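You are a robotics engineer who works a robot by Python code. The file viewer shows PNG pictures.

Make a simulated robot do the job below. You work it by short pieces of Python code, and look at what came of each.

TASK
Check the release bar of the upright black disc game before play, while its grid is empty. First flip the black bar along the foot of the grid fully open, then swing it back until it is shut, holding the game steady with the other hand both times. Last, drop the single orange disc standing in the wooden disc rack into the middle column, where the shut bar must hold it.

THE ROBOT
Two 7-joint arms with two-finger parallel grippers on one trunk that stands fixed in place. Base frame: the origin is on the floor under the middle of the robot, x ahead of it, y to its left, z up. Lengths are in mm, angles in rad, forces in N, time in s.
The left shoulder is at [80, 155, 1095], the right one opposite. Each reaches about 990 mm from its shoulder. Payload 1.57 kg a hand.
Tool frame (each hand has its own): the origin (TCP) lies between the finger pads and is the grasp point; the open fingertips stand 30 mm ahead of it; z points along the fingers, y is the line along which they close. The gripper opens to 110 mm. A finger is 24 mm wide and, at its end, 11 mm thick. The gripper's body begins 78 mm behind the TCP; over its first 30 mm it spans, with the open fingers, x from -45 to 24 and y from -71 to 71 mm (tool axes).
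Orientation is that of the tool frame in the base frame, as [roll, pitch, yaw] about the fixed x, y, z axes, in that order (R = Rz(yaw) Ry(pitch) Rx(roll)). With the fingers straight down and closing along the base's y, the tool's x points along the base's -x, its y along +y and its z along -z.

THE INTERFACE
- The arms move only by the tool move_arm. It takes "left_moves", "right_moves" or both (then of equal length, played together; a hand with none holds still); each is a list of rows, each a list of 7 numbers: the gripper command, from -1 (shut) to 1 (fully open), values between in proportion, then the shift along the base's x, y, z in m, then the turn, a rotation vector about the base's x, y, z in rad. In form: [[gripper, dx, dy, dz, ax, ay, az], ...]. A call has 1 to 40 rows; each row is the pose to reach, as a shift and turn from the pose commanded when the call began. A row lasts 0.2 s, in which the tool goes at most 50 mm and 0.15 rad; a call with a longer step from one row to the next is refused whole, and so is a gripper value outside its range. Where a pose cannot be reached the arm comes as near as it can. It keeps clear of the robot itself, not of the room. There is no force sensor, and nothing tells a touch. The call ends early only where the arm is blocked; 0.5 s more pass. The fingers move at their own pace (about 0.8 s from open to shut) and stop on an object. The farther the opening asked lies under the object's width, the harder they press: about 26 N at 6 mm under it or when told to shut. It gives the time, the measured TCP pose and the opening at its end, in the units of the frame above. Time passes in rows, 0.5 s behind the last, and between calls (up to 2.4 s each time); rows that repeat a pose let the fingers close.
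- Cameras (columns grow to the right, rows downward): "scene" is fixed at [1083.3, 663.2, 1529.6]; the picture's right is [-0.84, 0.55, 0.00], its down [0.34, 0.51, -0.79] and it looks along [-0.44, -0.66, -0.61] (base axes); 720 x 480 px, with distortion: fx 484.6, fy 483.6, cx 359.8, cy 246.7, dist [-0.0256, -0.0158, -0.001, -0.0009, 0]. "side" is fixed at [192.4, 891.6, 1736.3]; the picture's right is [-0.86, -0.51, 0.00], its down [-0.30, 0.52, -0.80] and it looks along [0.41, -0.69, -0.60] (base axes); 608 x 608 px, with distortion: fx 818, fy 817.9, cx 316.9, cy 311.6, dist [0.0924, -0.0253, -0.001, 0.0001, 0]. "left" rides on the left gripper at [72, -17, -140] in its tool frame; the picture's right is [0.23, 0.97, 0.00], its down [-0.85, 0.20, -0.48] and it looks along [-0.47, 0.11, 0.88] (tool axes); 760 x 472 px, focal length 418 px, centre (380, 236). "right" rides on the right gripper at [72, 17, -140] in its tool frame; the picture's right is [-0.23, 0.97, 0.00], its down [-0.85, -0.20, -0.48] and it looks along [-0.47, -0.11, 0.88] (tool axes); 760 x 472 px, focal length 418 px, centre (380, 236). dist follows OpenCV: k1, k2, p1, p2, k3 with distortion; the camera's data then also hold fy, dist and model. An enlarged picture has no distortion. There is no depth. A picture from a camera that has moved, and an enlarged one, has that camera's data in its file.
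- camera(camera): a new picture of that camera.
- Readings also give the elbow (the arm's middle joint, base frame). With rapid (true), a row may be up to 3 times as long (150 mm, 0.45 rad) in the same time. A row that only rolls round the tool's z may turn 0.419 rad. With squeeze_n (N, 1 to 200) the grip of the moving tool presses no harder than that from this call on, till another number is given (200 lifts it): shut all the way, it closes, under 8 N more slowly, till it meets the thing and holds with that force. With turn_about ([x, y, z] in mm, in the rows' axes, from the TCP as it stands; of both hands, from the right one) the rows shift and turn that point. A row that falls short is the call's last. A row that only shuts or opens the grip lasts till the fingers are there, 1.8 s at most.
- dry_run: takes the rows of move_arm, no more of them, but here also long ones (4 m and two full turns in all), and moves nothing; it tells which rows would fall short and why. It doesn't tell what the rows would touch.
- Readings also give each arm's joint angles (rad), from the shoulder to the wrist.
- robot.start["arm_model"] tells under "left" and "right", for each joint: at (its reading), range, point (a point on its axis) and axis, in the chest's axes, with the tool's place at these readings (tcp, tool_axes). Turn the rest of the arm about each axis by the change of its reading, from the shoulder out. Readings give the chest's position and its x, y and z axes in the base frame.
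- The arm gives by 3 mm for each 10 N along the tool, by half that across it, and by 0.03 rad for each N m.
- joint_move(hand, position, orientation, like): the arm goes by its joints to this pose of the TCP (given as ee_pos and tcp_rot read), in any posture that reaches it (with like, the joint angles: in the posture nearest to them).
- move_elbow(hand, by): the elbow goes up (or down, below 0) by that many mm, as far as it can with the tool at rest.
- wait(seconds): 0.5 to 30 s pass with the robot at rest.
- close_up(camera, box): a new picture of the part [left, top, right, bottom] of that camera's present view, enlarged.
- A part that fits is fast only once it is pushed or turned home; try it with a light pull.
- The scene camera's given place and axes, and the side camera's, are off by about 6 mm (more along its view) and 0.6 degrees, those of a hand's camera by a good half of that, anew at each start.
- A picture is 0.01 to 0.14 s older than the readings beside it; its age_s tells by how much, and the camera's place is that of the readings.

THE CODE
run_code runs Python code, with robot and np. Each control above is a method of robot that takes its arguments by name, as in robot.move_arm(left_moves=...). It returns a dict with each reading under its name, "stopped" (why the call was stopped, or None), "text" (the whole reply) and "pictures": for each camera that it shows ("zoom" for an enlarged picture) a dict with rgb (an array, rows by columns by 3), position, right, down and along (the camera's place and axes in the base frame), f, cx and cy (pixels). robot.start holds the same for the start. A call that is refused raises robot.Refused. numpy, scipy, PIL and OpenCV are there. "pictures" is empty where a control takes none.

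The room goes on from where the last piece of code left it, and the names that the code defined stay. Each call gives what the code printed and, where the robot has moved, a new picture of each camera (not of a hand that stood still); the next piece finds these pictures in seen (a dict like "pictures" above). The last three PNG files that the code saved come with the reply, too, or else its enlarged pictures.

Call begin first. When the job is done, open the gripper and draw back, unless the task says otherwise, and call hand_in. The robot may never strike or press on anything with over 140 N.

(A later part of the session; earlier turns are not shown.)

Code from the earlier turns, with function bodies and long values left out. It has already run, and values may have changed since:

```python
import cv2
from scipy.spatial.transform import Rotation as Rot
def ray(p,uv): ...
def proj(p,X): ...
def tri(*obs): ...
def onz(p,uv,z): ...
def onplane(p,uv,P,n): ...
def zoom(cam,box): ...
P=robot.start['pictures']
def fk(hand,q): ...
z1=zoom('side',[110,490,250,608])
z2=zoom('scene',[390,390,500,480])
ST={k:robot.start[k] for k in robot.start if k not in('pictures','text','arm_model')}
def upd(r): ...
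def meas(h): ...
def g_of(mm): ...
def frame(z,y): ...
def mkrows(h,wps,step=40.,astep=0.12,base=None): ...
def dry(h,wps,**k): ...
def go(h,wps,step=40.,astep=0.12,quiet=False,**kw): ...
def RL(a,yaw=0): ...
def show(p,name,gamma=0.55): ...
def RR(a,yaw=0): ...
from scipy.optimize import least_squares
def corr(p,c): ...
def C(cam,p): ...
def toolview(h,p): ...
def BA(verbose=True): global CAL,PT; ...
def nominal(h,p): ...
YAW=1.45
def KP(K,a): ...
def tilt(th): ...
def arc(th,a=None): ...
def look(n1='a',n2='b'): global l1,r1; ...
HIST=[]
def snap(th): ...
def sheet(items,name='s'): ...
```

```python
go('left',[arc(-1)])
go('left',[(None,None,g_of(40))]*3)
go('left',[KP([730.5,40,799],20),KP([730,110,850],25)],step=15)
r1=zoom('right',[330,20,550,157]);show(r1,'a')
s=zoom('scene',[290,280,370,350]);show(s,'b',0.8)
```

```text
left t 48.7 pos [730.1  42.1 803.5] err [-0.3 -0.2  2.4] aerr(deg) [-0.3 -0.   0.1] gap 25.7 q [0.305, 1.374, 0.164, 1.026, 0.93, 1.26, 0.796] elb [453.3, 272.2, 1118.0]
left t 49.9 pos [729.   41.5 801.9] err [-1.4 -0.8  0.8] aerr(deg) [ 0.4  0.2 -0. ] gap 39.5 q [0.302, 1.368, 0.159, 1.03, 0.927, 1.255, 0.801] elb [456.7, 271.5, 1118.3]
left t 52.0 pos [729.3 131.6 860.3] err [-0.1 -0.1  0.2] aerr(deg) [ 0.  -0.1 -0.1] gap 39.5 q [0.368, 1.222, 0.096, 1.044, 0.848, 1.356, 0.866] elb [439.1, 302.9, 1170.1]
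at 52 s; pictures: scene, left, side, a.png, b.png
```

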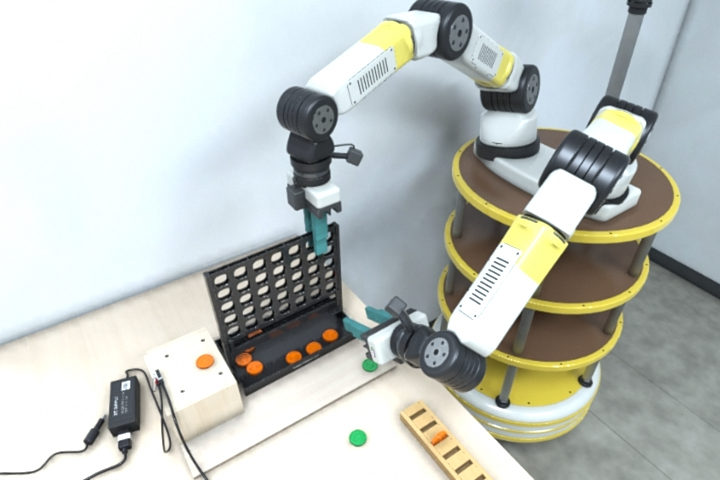

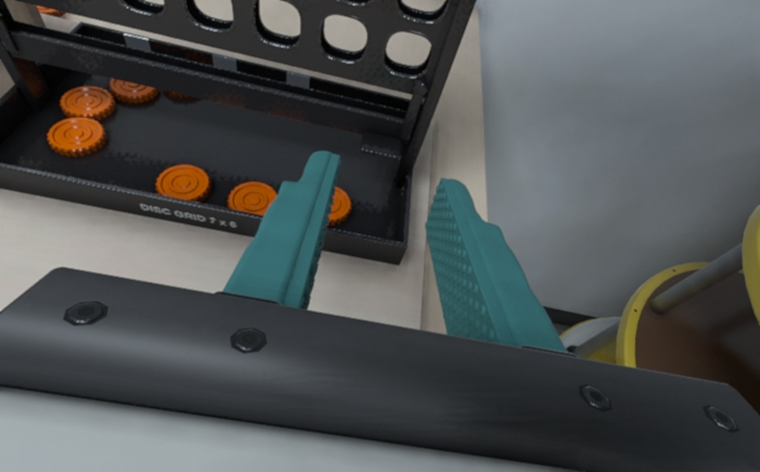

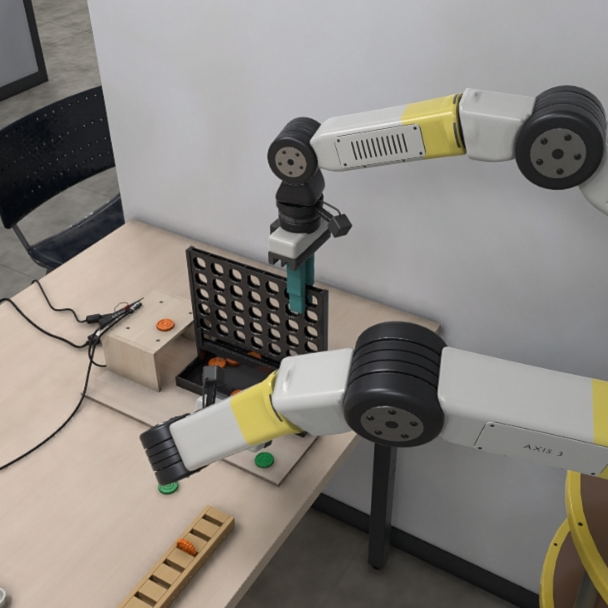

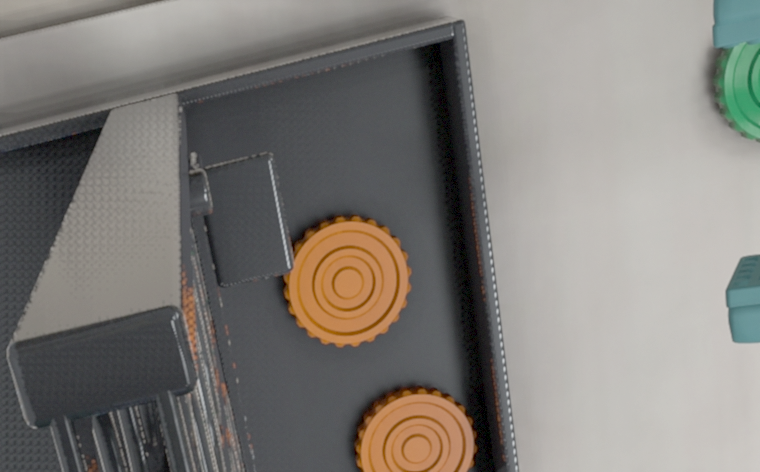

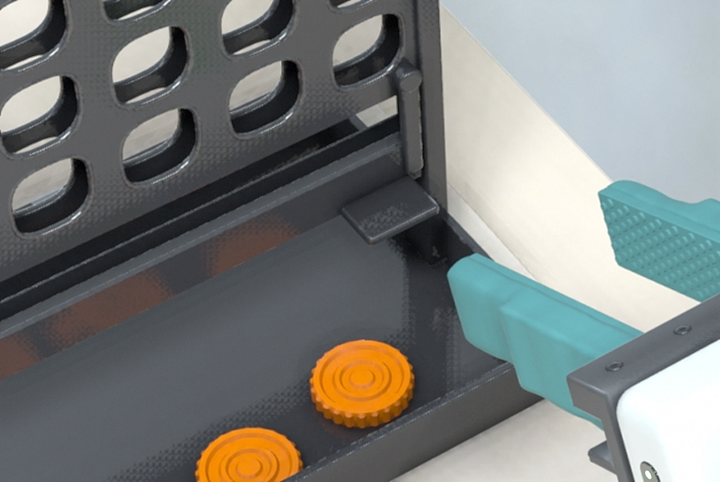

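```python
go('right',[(None,None,g_of(x)) for x in(8,11,14,18,45,45)])
r1=zoom('right',[330,20,550,157]);show(r1,'a')
go('right',[([751,0,1050],None),([735,0,1085],RR(80,YAW))],step=20)
RH=robot.camera(camera='right')['pictures']['right']
RH1=zoom('right',[270,60,530,280]);show(RH1,'b')
```

```text
right t 53.9 pos [749.8  -0.6 987.3] err [-1.2 -0.9  0.3] aerr(deg) [-0.3  0.1 -0.3] gap 45.3 q [-0.328, 0.976, -0.166, 0.929, -0.023, 1.279, 0.216] elb [409.8, -80.8, 1295.2]
right t 55.6 pos [ 733.5    1.1 1086. ] err [-1.5  1.1  1. ] aerr(deg) [ 0.  -0.3 -0.2] gap 45.3 q [-0.405, 0.733, -0.194, 1.131, -0.072, 1.15, 0.258] elb [346.1, -93.7, 1375.5]
at 56 s; pictures: scene, right, side, a.png, b.png
```

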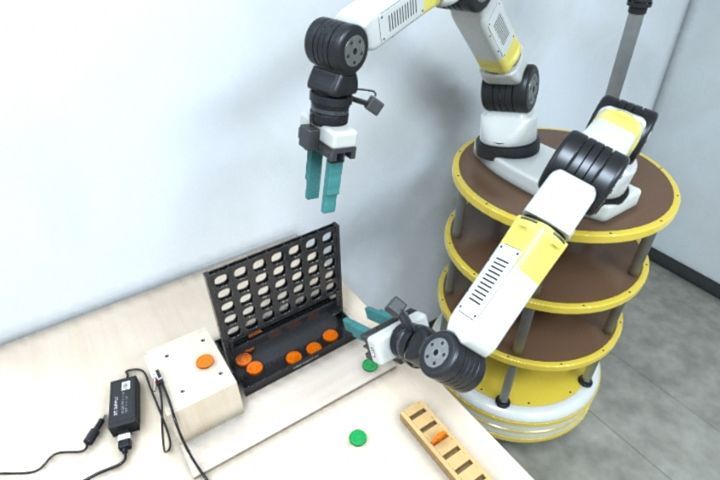

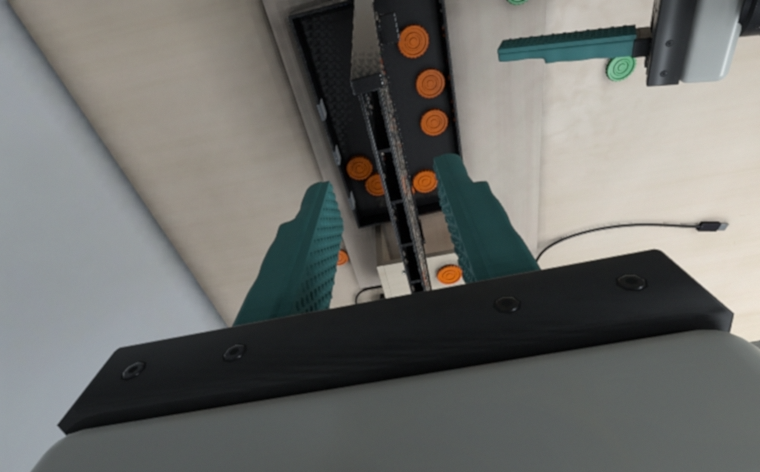

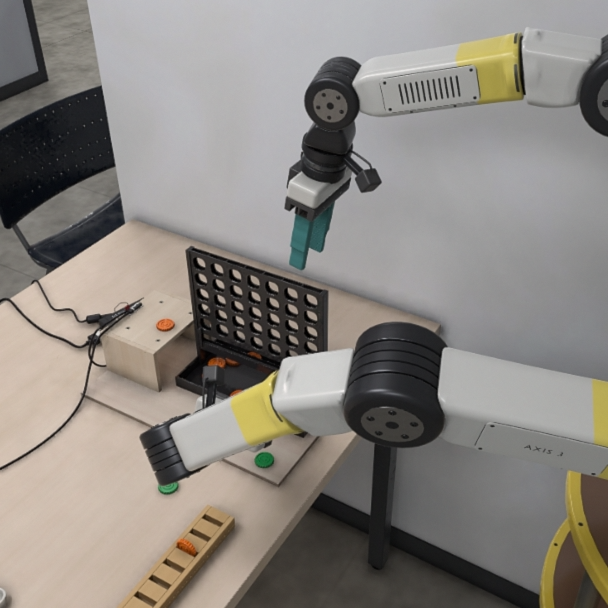

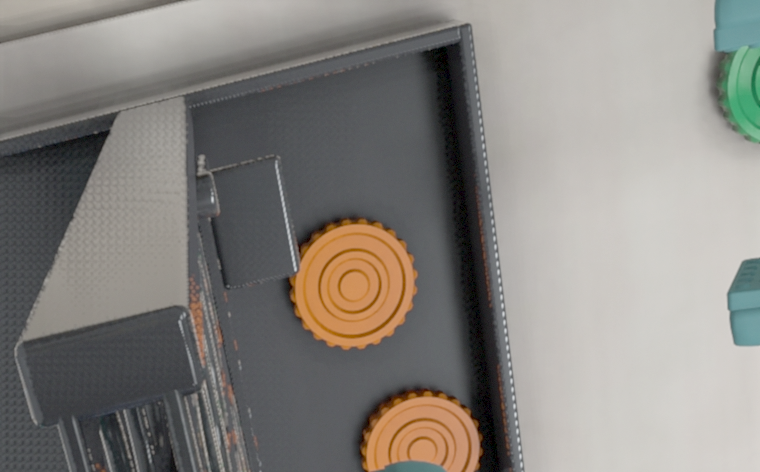

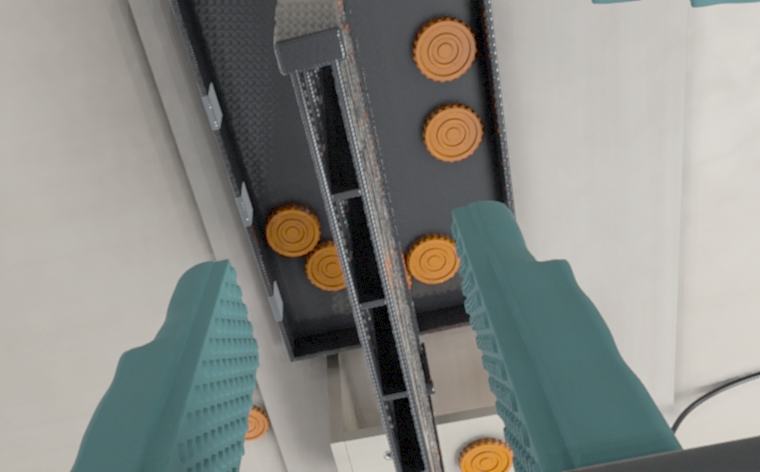

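```python
for uv in[(333,199),(360,193),(360,305),(385,302),(385,398),(407,395),(275,41),(338,26)]: print(uv,onz(C('right',RH1),uv,999))
go('right',[([620,-150,1150],RR(80,0),1)])
wps=[([720,230,950],RL(55,-30)),([720,340,900],RR(90,0),g_of(50))]
dry('left',wps);go('left',wps)
LE=robot.camera(camera='left')['pictures']['left']
uv=proj(C('left',LE),[724,355,770])[0];print(uv)
LE1=zoom('left',[int(uv[0]-80),int(max(0,uv[1]-50)),int(uv[0]+80),int(max(0,uv[1]-50)+100)]);show(LE1,'a',0.8)
```

```text
(333, 199) [748.8  -3.  999. ]
(360, 193) [748.7   4.3 999. ]
(360, 305) [783.4  -2.3 999. ]
(385, 302) [784.1   4.9 999. ]
(385, 398) [819.4  -1.2 999. ]
(407, 395) [819.8   5.7 999. ]
(275, 41) [705.7  -7.9 999. ]
(338, 26) [705.6   7.3 999. ]
right t 57.5 pos [ 618.  -149.1 1152.2] err [-2.   0.9  2.2] aerr(deg) [-0.  -0.1  0.1] gap 109.8 q [-0.295, 0.297, -0.239, 1.593, -0.113, 1.089, 0.101] elb [227.9, -177.3, 1458.9]
17 every row is in reach
left t 61.3 pos [719.7 338.8 901.3] err [-0.3 -1.2  1.3] aerr(deg) [-0.1  0.2 -0.2] gap 49.9 q [0.173, 0.918, -0.182, 1.147, -0.009, 1.038, -0.279] elb [409.2, 251.6, 1290.7]
[410.7 141.5]
at 61 s; pictures: scene, right, left, side, a.png
```

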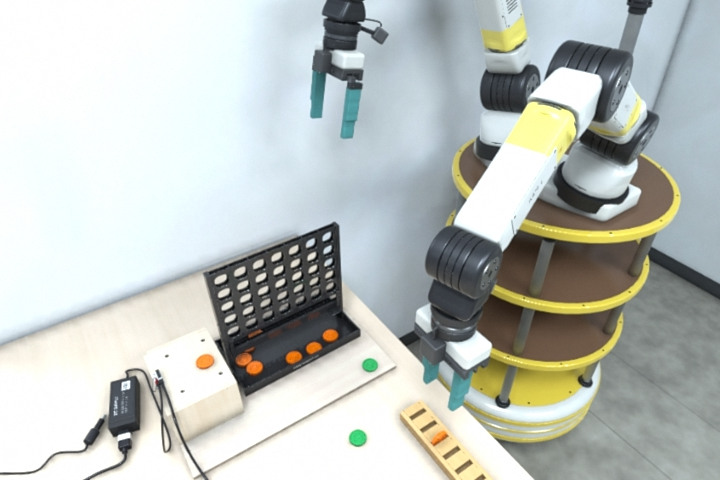

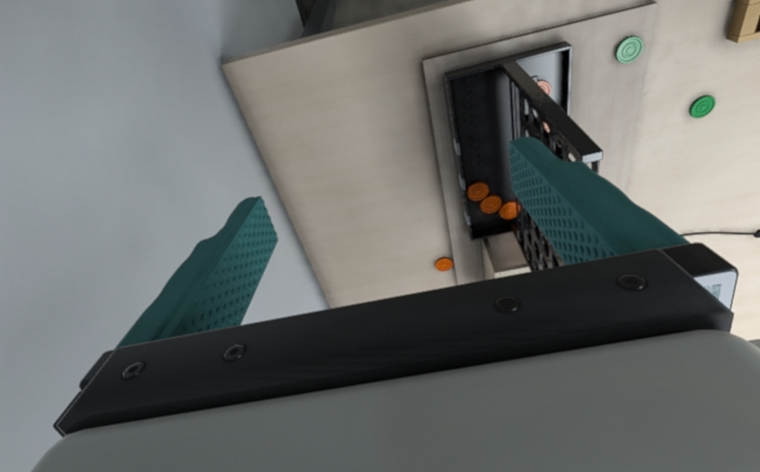

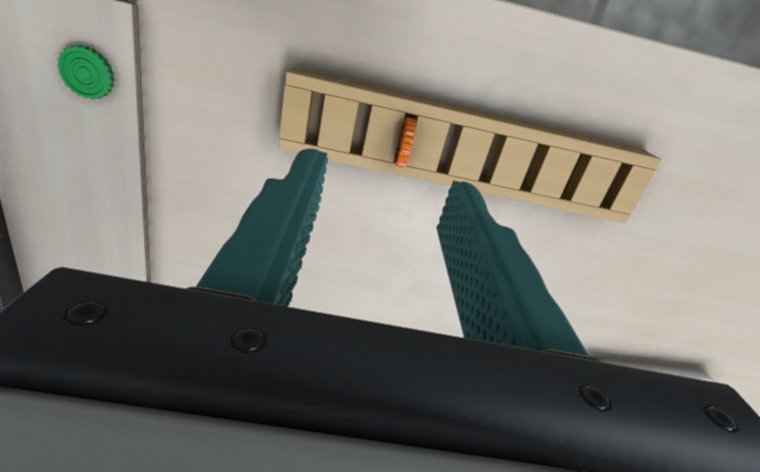

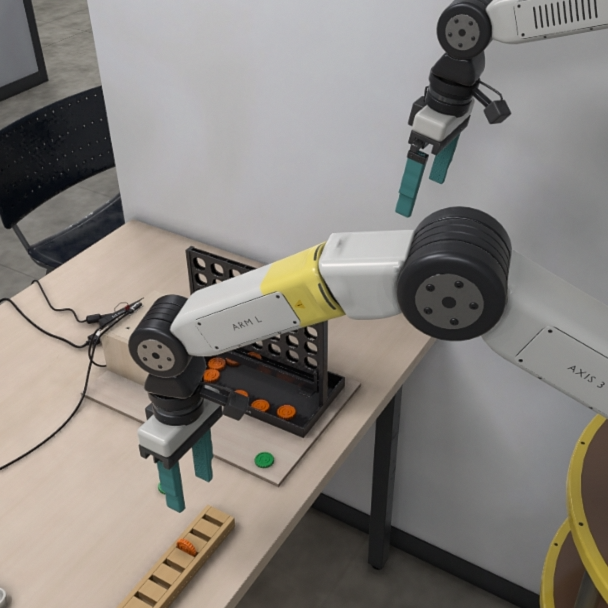

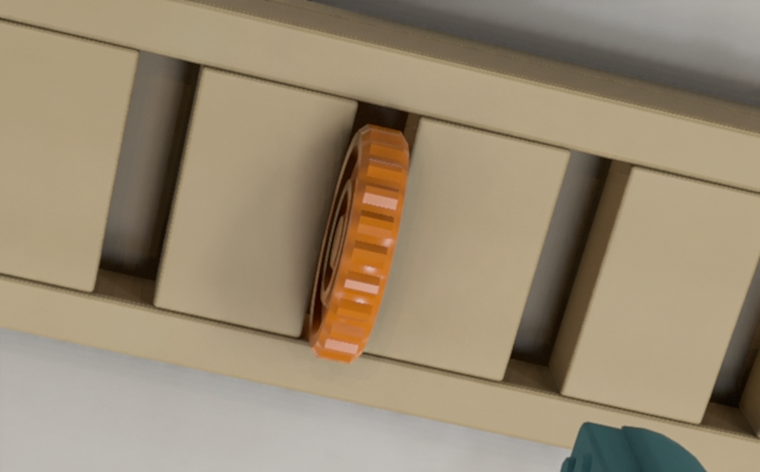

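```python
le=C('left',LE1);sz=C('scene',z2);dz=C('side',z1)
for n,a_,b_,c_ in[('blk -x',(420,117),(378,246),(367,341)),('blk2 -x',(571,151),(422,297),(326,390)),('blk2 +x',(503,380),(346,351),(246,345))]:
    print(n,*tri((le,a_),(sz,b_),(dz,c_)))
print('face centre',*tri((sz,(335,262)),(dz,(322,303))))
for uv in[(288,71),(661,158),(279,148),(626,222)]: print(onz(C('left',LE),uv,763))
go('left',[([720,400,850],Rot.from_euler('x',-25,degrees=True).as_matrix()@RR(90,0),g_of(90))])
LG=robot.camera(camera='left')['pictures']['left']
uv=proj(C('left',LG),[724,355,770])[0];print(uv)
LG1=zoom('left',[int(uv[0]-80),int(max(0,uv[1]-50)),int(uv[0]+80),int(max(0,uv[1]-50)+100)]);show(LG1,'a',0.8)
```

```text
blk -x [708.7 357.4 758.8] [1.2, 1.0, 0.7]
blk2 -x [708.6 378.7 758.2] [1.2, 1.0, 0.6]
blk2 +x [741.4 378.9 758.8] [1.5, 1.2, 0.9]
face centre [726.4 356.7 764.8] [0.4, 0.4]
[701.1 273.9 763. ]
[699.7 517.1 763. ]
[749.2 273.9 763. ]
[747.2 518.  763. ]
left t 62.6 pos [719.4 400.4 851.3] err [-0.6  0.4  1.3] aerr(deg) [-0.1 -0.3 -0. ] gap 89.7 q [0.511, 1.203, 0.037, 0.682, 0.216, 1.389, -0.553] elb [413.7, 357.5, 1171.0]
[372.2 148.5]
at 63 s; pictures: scene, left, side, a.png
```

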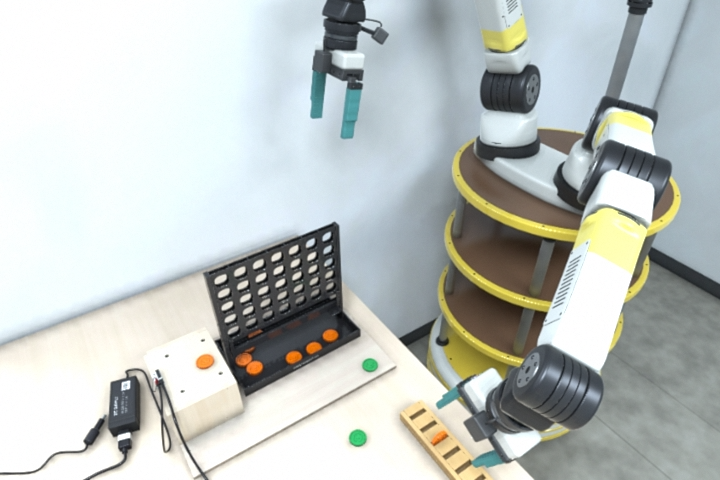

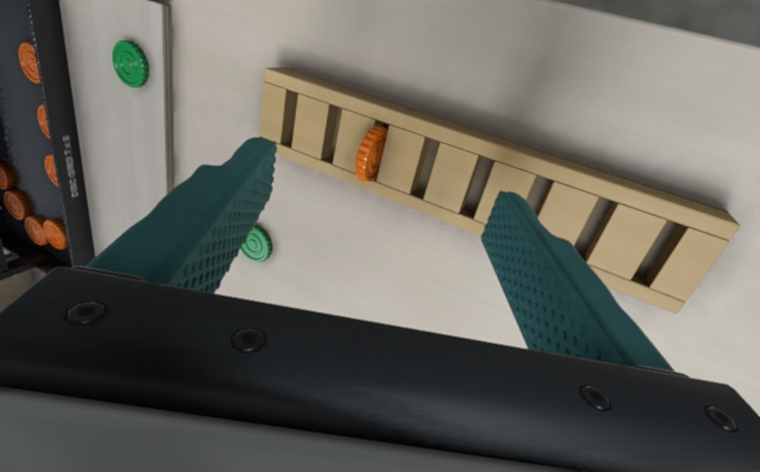

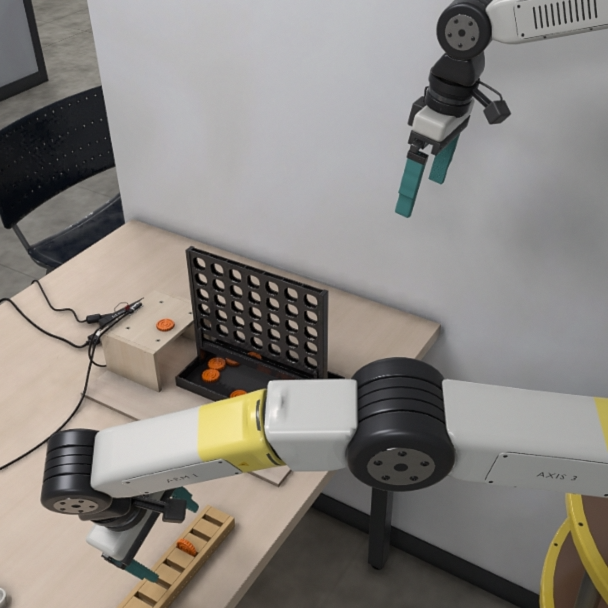

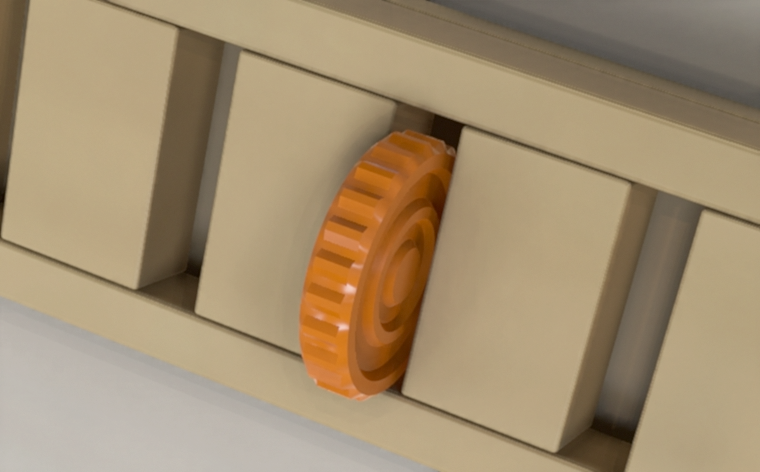

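```python
lg=C('left',LG1)
for n,a_,b_ in[('slot +y -x',(420,117),(464,126)),('slot -y -x',(359,101),(397,101)),('blk2 -x',(571,151),(631,183)),('blk2 +x',(503,380),(558,450)),('blk0 +x',(154,305),(195,314)),('blk0 -x',(202,67),(241,50))]:
    print(n,*tri((le,a_),(lg,b_)))
print('face',*tri((lg,(402,274)),(sz,(335,262)),(dz,(322,303))))
print('face on plane',onplane(lg,(402,274),[0,356,0],[0,1,0]))
for uv in[(368,125),(404,133),(316,357),(355,362)]: print('rim',onz(le,uv,765))
for uv in[(352,240),(397,246)]: print('top',onz(le,uv,779))
```

```text
slot +y -x [710.8 357.2 758.4] [0.9, 0.9]
slot -y -x [710.5 348.6 759.1] [0.9, 0.9]
blk2 -x [710.7 378.3 758.2] [0.9, 0.9]
blk2 +x [743.9 378.6 758.4] [0.9, 0.9]
blk0 +x [744.3 327.7 759.3] [1.1, 1.1]
blk0 -x [710.9 327.2 758.8] [0.9, 0.9]
face [727.1 357.  765.8] [1.3, 0.5, 1.2]
face on plane [729.2 356.  763.8]
rim [711.2 349.8 765. ]
rim [711.1 354.7 765. ]
rim [743.5 350.8 765. ]
rim [743.  356.3 765. ]
top [722.8 350.1 779. ]
top [722.2 355.9 779. ]
at 63 s; pictures: none, as the robot has not moved
```

```python
go('left',[([727,353,860],RR(90,0),g_of(30)),([727,353,825],None)],step=25)
go('left',[([727,353,797],None)],step=10)
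LH1=zoom('left',[300,110,480,222]);show(LH1,'a',0.8)
s=zoom('side',[150,500,230,580]);show(s,'b',0.8)
```

```text
left t 64.5 pos [724.9 353.6 825.8] err [-2.1  0.6  0.8] aerr(deg) [-0.1 -0.3  0. ] gap 58.3 q [0.216, 1.049, -0.175, 1.101, 0.002, 0.942, -0.3] elb [429.5, 263.5, 1243.7]
left t 66.2 pos [727.2 353.4 798.7] err [0.2 0.4 1.7] aerr(deg) [-0.1 -0.2  0. ] gap 29.6 q [0.223, 1.096, -0.171, 1.086, 0.003, 0.911, -0.3] elb [435.3, 262.6, 1225.9]
at 66 s; pictures: scene, left, side, a.png, b.png
```

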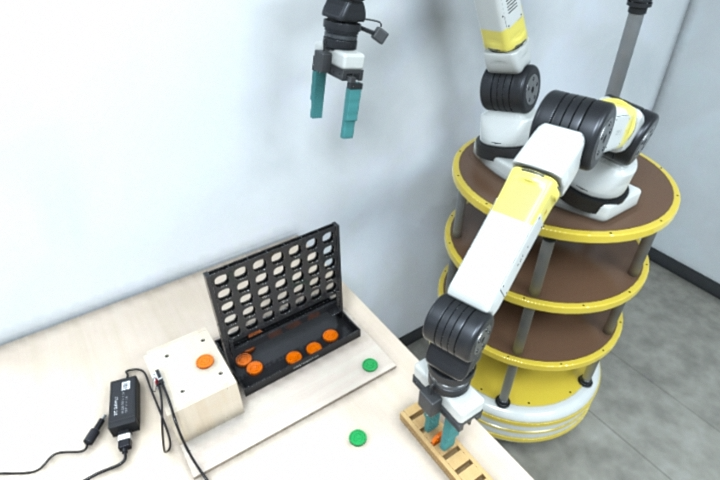

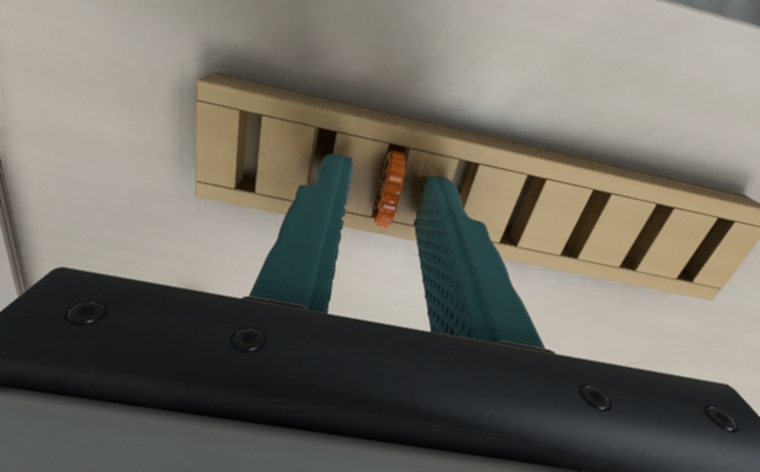

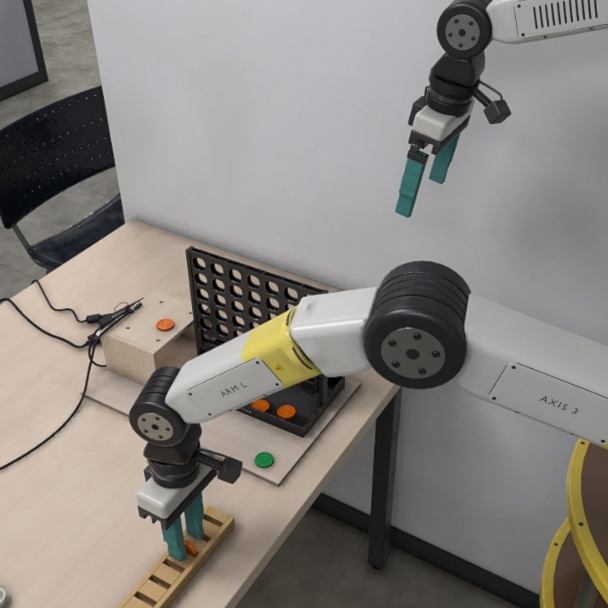

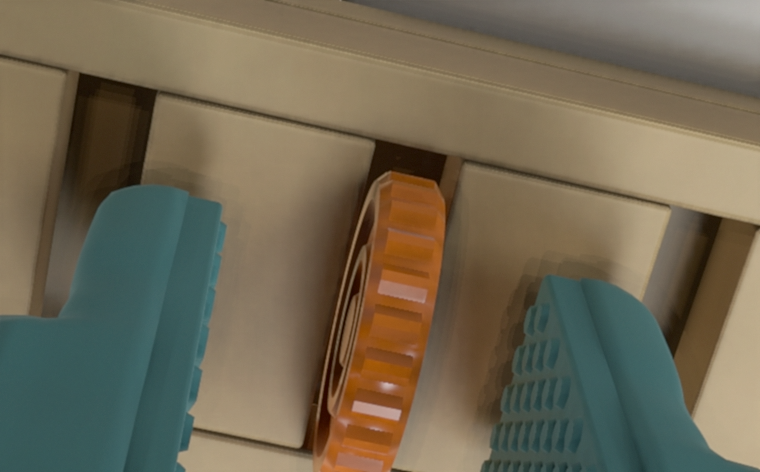

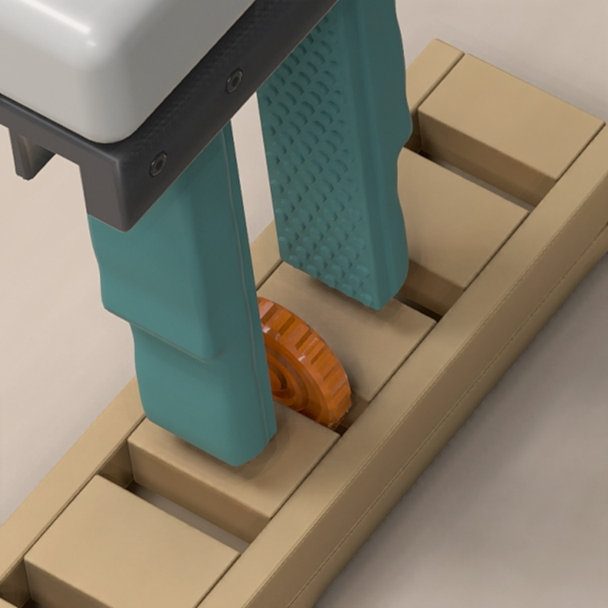

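```python
go('left',[([727,354.7,796],None)],step=10)
go('left',[(None,None,-1)]*4,squeeze_n=15)
LH1=zoom('left',[300,110,480,222]);show(LH1,'a',0.8)
if 3<ST['left_finger_gap']<10:
    go('left',[([727,354.7,806],None)],step=4)
    go('left',[([727,354.7,850],None)],step=12)
    LH2=zoom('left',[300,100,480,212]);show(LH2,'b',0.8)
    uv=proj(C('side',P['side']),[727,355,820])[0]
    s=zoom('side',[int(uv[0]-40),int(uv[1]-40),int(uv[0]+40),int(uv[1]+40)]);show(s,'c',0.8)
```

```text
left t 66.8 pos [727.2 354.3 797.2] err [ 0.2 -0.4  1.2] aerr(deg) [-0.1 -0.1 -0. ] gap 29.6 q [0.227, 1.101, -0.171, 1.079, 0.002, 0.915, -0.302] elb [433.8, 265.4, 1222.5]
left t 69.3 pos [726.7 354.5 797.6] err [-0.3 -0.2  1.6] aerr(deg) [-0.3 -0.2  0. ] gap 5.4 q [0.229, 1.098, -0.169, 1.086, 0.003, 0.909, -0.305] elb [434.0, 266.5, 1223.7]
left t 70.4 pos [726.4 355.5 808.4] err [-0.6  0.8  2.4] aerr(deg) [-0.3 -0.1  0. ] gap 5.4 q [0.225, 1.08, -0.169, 1.087, 0.003, 0.925, -0.304] elb [432.1, 265.6, 1226.6]
left t 71.6 pos [726.4 354.1 851.5] err [-0.6 -0.6  1.5] aerr(deg) [-0.3 -0.2  0. ] gap 5.4 q [0.213, 1.012, -0.171, 1.1, -0.002, 0.983, -0.3] elb [425.3, 263.8, 1259.8]
at 72 s; pictures: scene, left, side, a.png, b.png, c.png
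```

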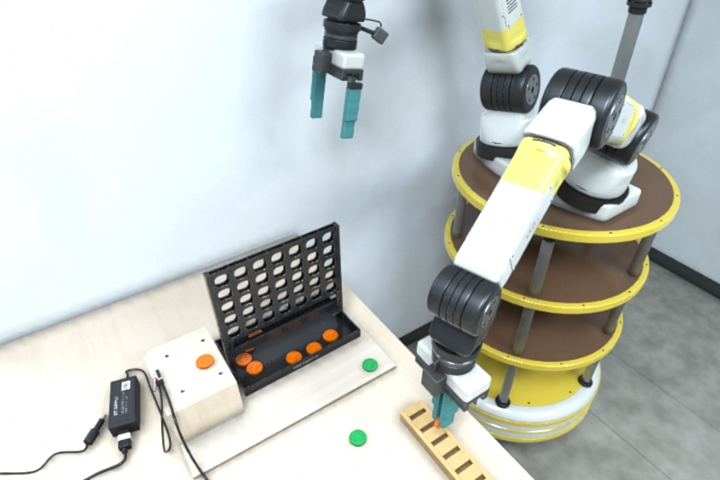

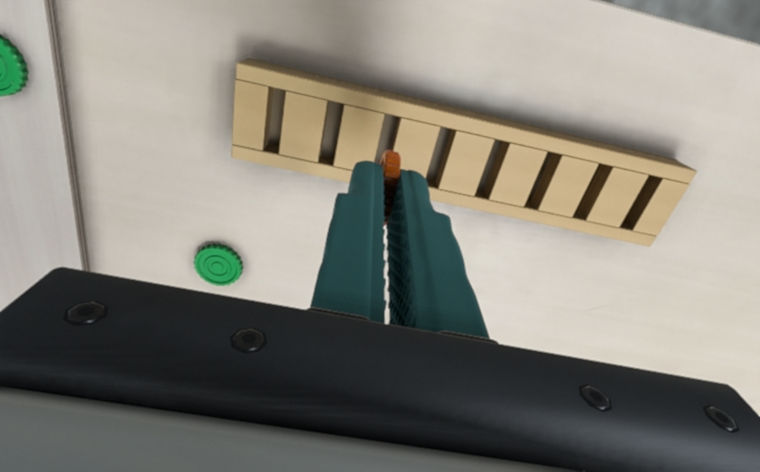

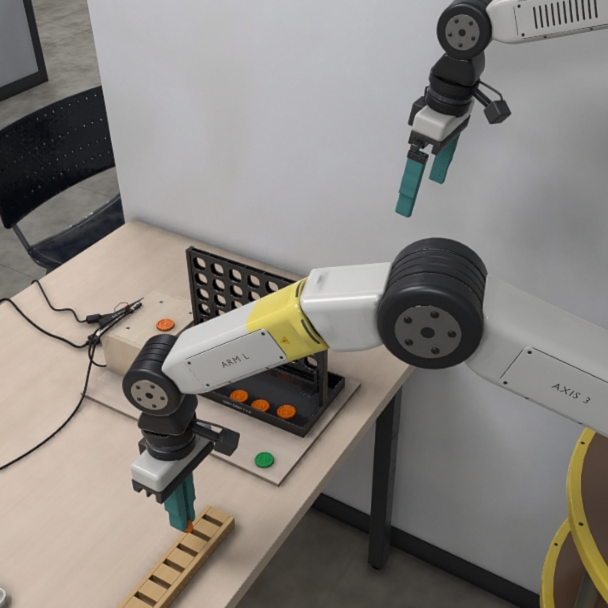

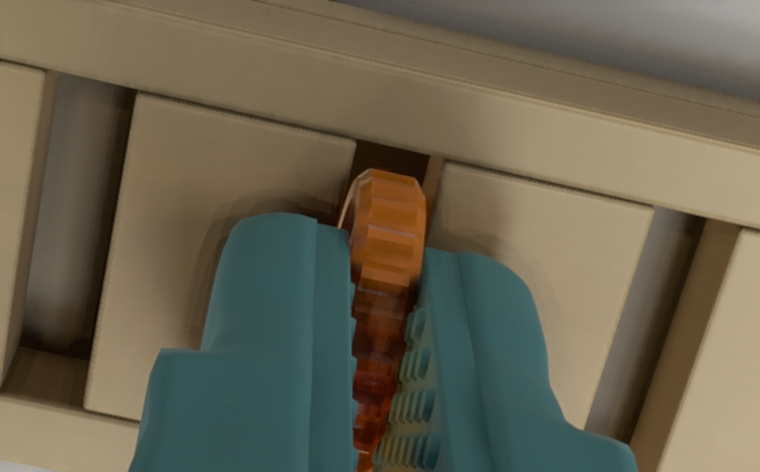

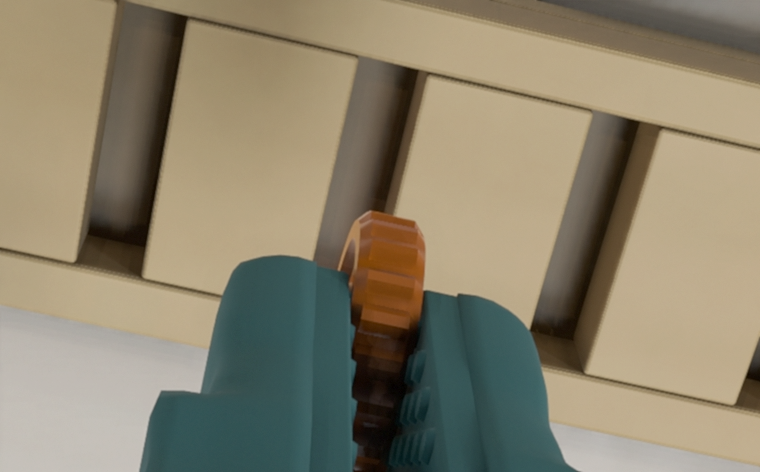

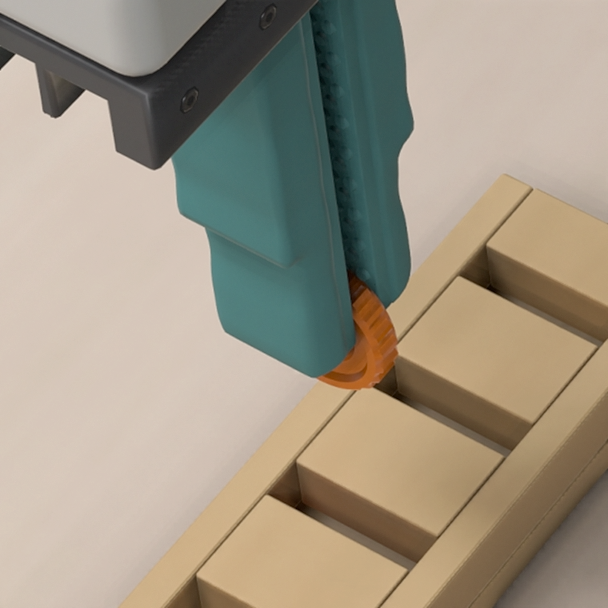

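```python
DT=np.array([0,0,33.])
def DP(c,a=70,yaw=YAW):
    R=RR(a,yaw);return (np.array(c,float)-R@DT,R)
wps=[([727,340,1000],RR(80,0)),DP([780,200,1080]),DP([837.5,2.8,1080]),DP([837.5,2.8,1050])]
dry('left',wps,step=30);go('left',wps,step=30)
def look2():
    global l2,s2,d2
    l2=zoom('left',[300,90,480,202]);show(l2,'a',0.6)
    uv=proj(C('side',P['side']),[838,3,1010])[0]
    d2=zoom('side',[int(uv[0]-50),int(uv[1]-50),int(uv[0]+50),int(uv[1]+50)]);show(d2,'b',0.7)
    uv=proj(C('scene',P['scene']),[838,3,1010])[0]
    s2=zoom('scene',[int(uv[0]-75),int(uv[1]-50),int(uv[0]+75),int(uv[1]+50)]);show(s2,'c',0.8)
look2()
```

```text
21 every row is in reach
left t 76.8 pos [ 826.2    2.3 1083.1] err [-0.  -0.2  2.1] aerr(deg) [ 0.2 -0.4  0.1] gap 5.4 q [-0.356, 0.915, -0.197, 0.831, -0.101, 1.098, 0.29] elb [394.1, 81.3, 1318.3]
at 77 s; pictures: scene, left, side, a.png, b.png, c.png
```

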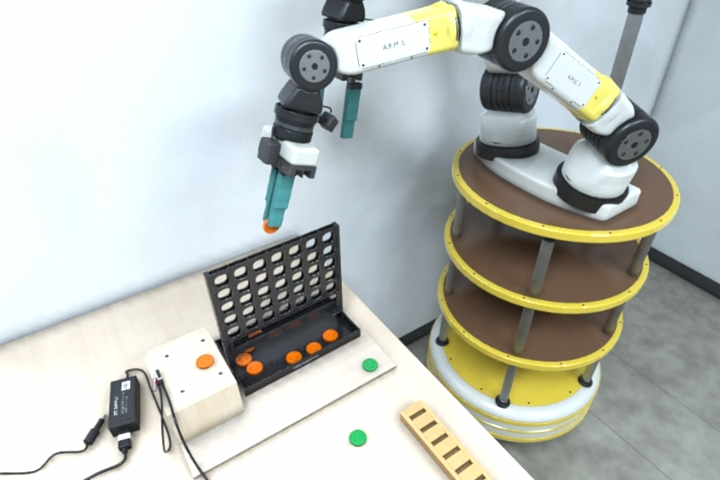

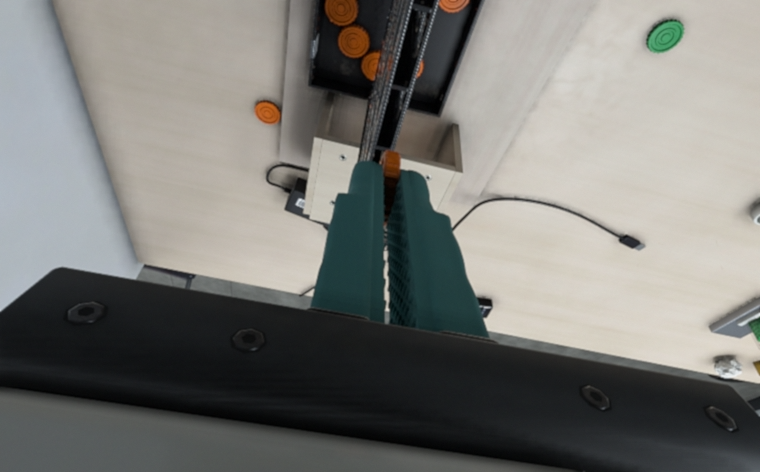

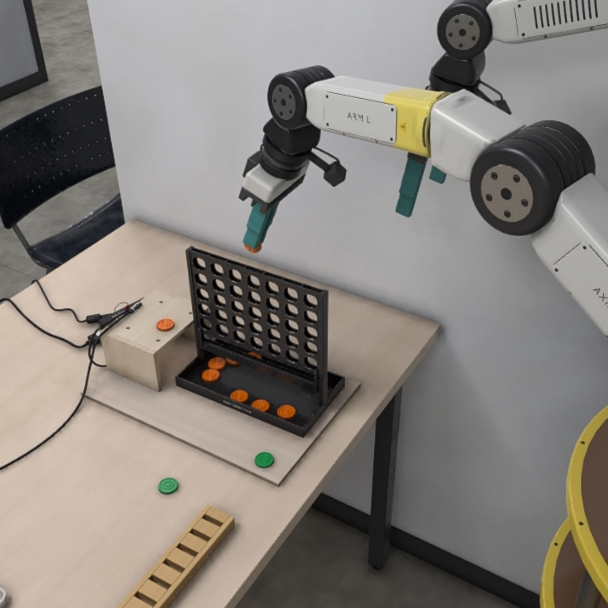

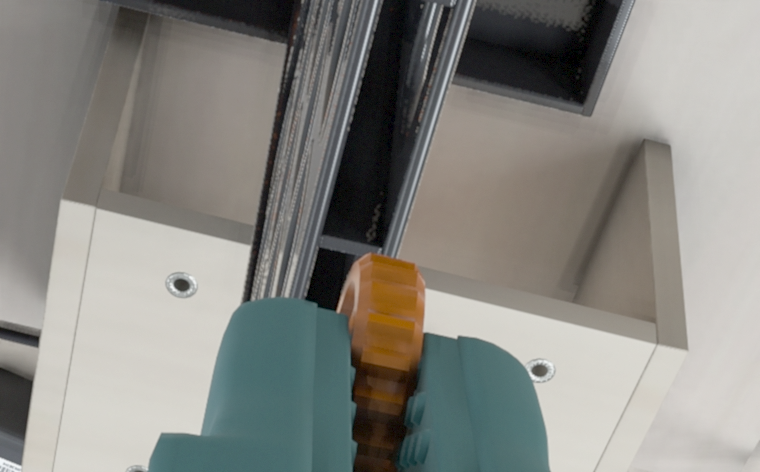

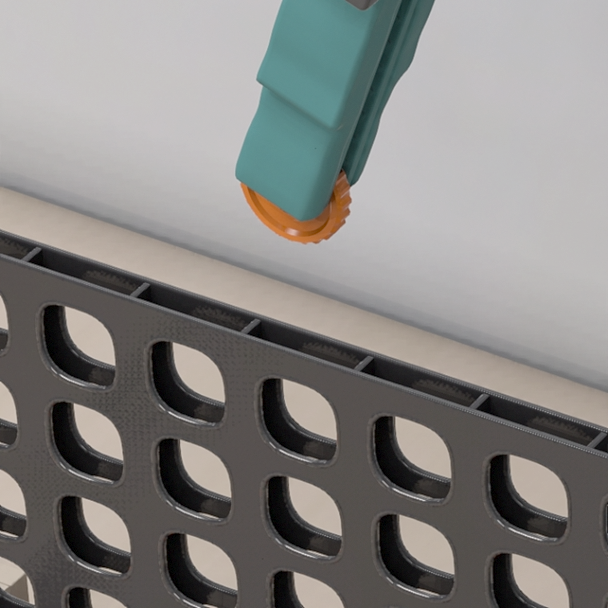

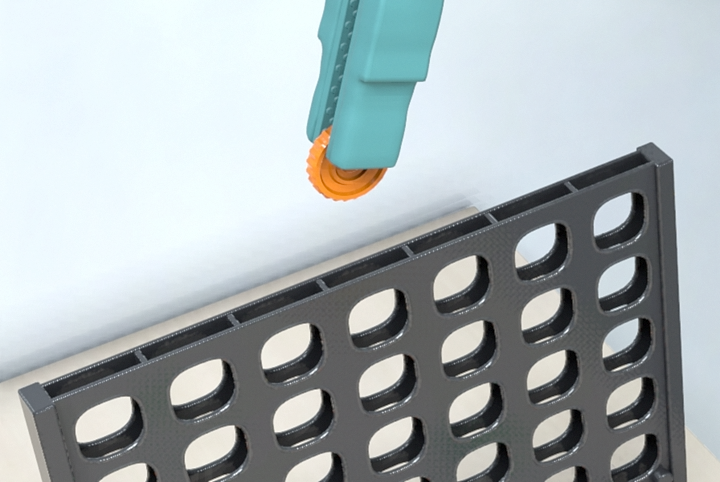

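```python
sc=C('scene',s2);sd=C('side',d2);lc=C('left',l2)
A_,e=tri((sc,(407,251)),(sd,(365,364)));print(A_,e)
B_,e=tri((sc,(322,285)),(sd,(252,326)));print(B_,e)
MID=(A_+B_)/2;print('mid',MID)
for uv in[(320,240),(383,252),(420,0),(455,5)]: print('left',onz(lc,uv,999))
def edgepts(p):
    hsv=cv2.cvtColor(p['rgb'],cv2.COLOR_RGB2HSV)
    m=((hsv[...,0]<22)&(hsv[...,1]>120)&(hsv[...,2]>60)).astype(np.uint8)
    teal=((hsv[...,0]>70)&(hsv[...,0]<100)&(hsv[...,1]>70)).astype(np.uint8)
    m=cv2.morphologyEx(m,cv2.MORPH_CLOSE,np.ones((5,5),np.uint8))
    cs,_=cv2.findContours(m,cv2.RETR_EXTERNAL,cv2.CHAIN_APPROX_NONE);c=max(cs,key=len)[:,0]
    t=cv2.dilate(teal,np.ones((13,13),np.uint8));return c[t[c[:,1],c[:,0]]==0].astype(float)+0.5
def cyl(c,R,r=16,t=6.4):
    a=np.linspace(0,2*np.pi,90,endpoint=False)
    return np.vstack([c+np.c_[r*np.cos(a),np.full(90,s*t/2),r*np.sin(a)]@R.T for s in(-1,1)])
def fitdisc(views,c0,R):
    E=[edgepts(p) for p in views]
    def res(x):
        out=[]
        for p,e in zip(views,E):
            h=cv2.convexHull(proj(p,cyl(x[:3],R,x[3])).astype(np.float32))
            out+=[cv2.pointPolygonTest(h,(float(u),float(v)),True) for u,v in e[::2]]
        return np.array(out+[(x[3]-16)*5])
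    r=least_squares(res,np.r_[c0,16],loss='soft_l1',diff_step=None,x_scale=1,jac=lambda x:np.array([(res(x+d)-res(x-d))/0.2 for d in np.eye(4)*0.1]).T)
    return r.x,np.sqrt(np.mean(r.fun**2))
p,R=meas('left');x,rms=fitdisc([sc,sd],p+R@DT,R);print('disc',x,rms,'model',p+R@DT,'rel',x[:3]-MID)
```

```text
[820.4   0.9 997.4] [0.8, 0.8]
[855.8   2.  997.5] [0.6, 0.6]
mid [838.1   1.5 997.4]
left [855.6  -2.  999. ]
left [855.1   6.  999. ]
left [821.1   1.2 999. ]
left [820.6   5.1 999. ]
disc [ 838.6    3.2 1047.4   15.1] 2.4296246371977297 model [ 837.7    2.7 1052.2] rel [ 0.5  1.8 50. ]
at 77 s; pictures: none, as the robot has not moved
```

```python
go('left',[DP([837.5,1.5,1022])],step=7)
look2()
sc=C('scene',s2);sd=C('side',d2);lc=C('left',l2)
p,R=meas('left');x,rms=fitdisc([sc,sd],p+R@DT,R);print('disc',x,rms,'model',p+R@DT,'rel',x[:3]-MID)
```

```text
left t 78.1 pos [ 827.     1.6 1054.7] err [0.8 0.4 1.7] aerr(deg) [ 0.2 -0.4  0.1] gap 5.4 q [-0.356, 0.923, -0.199, 0.892, -0.103, 1.028, 0.298] elb [397.8, 78.6, 1317.4]
disc [ 838.9    2.  1019.4   15. ] 2.0101792667033234 model [ 838.5    2.  1023.8] rel [ 0.9  0.5 22. ]
at 78 s; pictures: scene, left, side, a.png, b.png, c.png
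```

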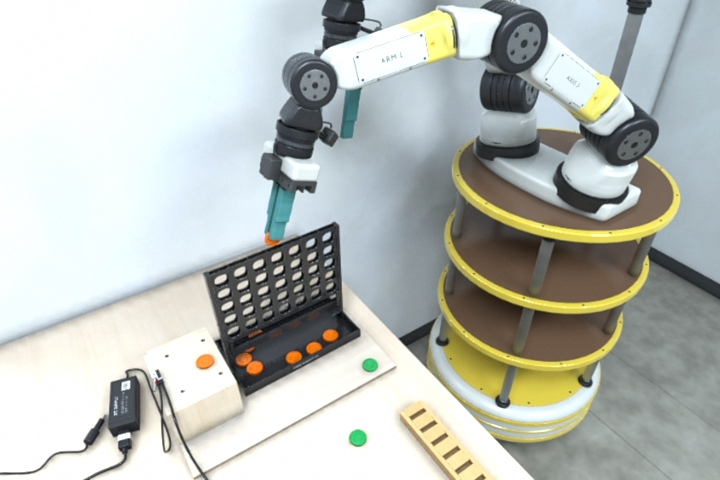

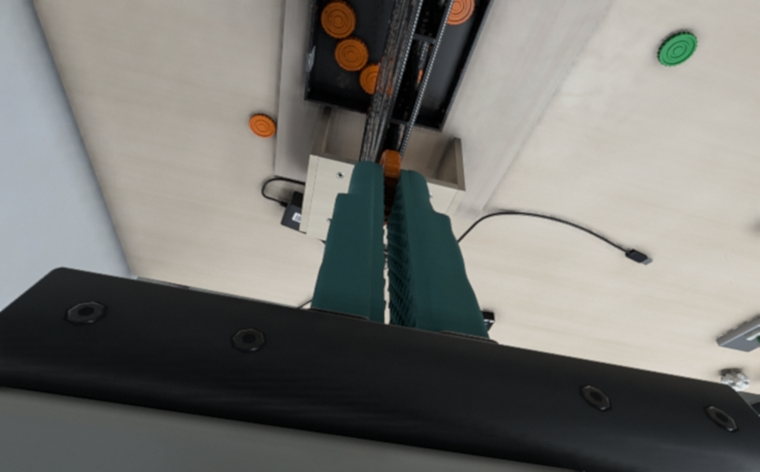

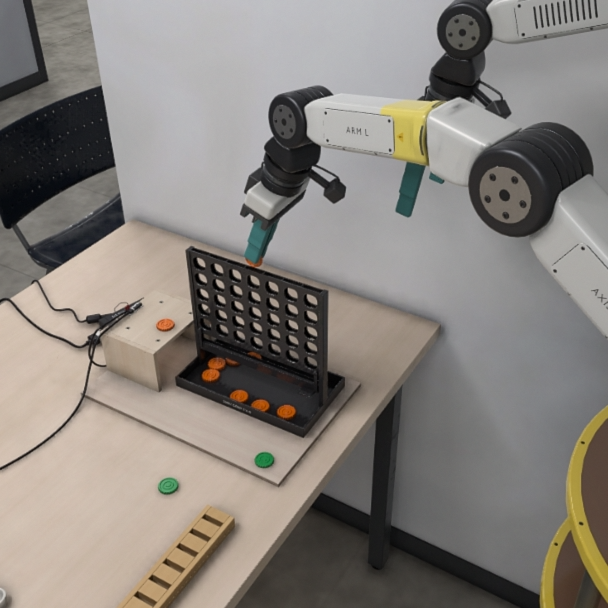

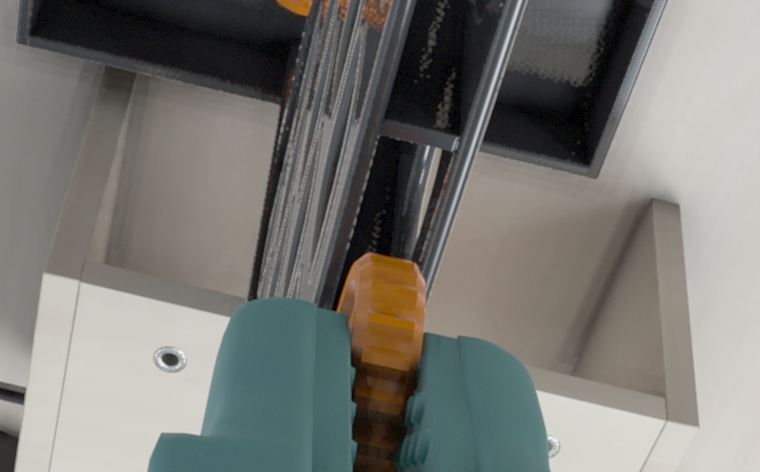

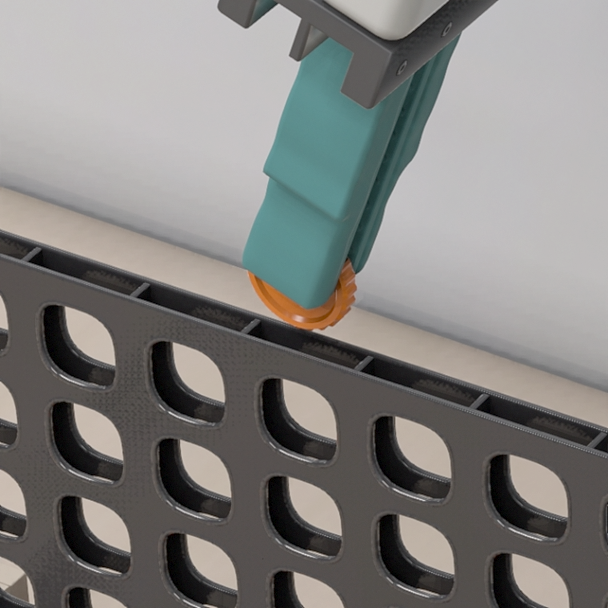

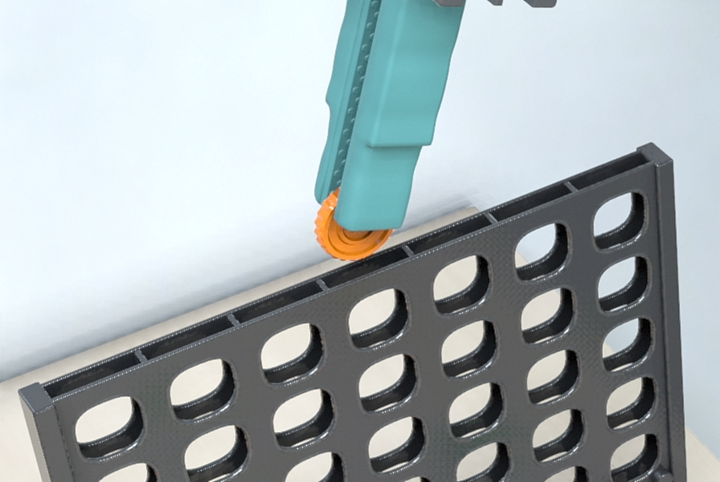

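```python
go('left',[DP([837.0,1.5,1012])],step=2.5)
look2()
sc=C('scene',s2);sd=C('side',d2);lc=C('left',l2)
```

```text
left t 79.4 pos [ 824.8    1.8 1044.5] err [-0.9  0.6  1.5] aerr(deg) [ 0.2 -0.4  0.1] gap 5.4 q [-0.356, 0.925, -0.199, 0.92, -0.105, 1.0, 0.302] elb [397.8, 78.6, 1317.4]
at 79 s; pictures: scene, left, side, a.png, b.png, c.png
```

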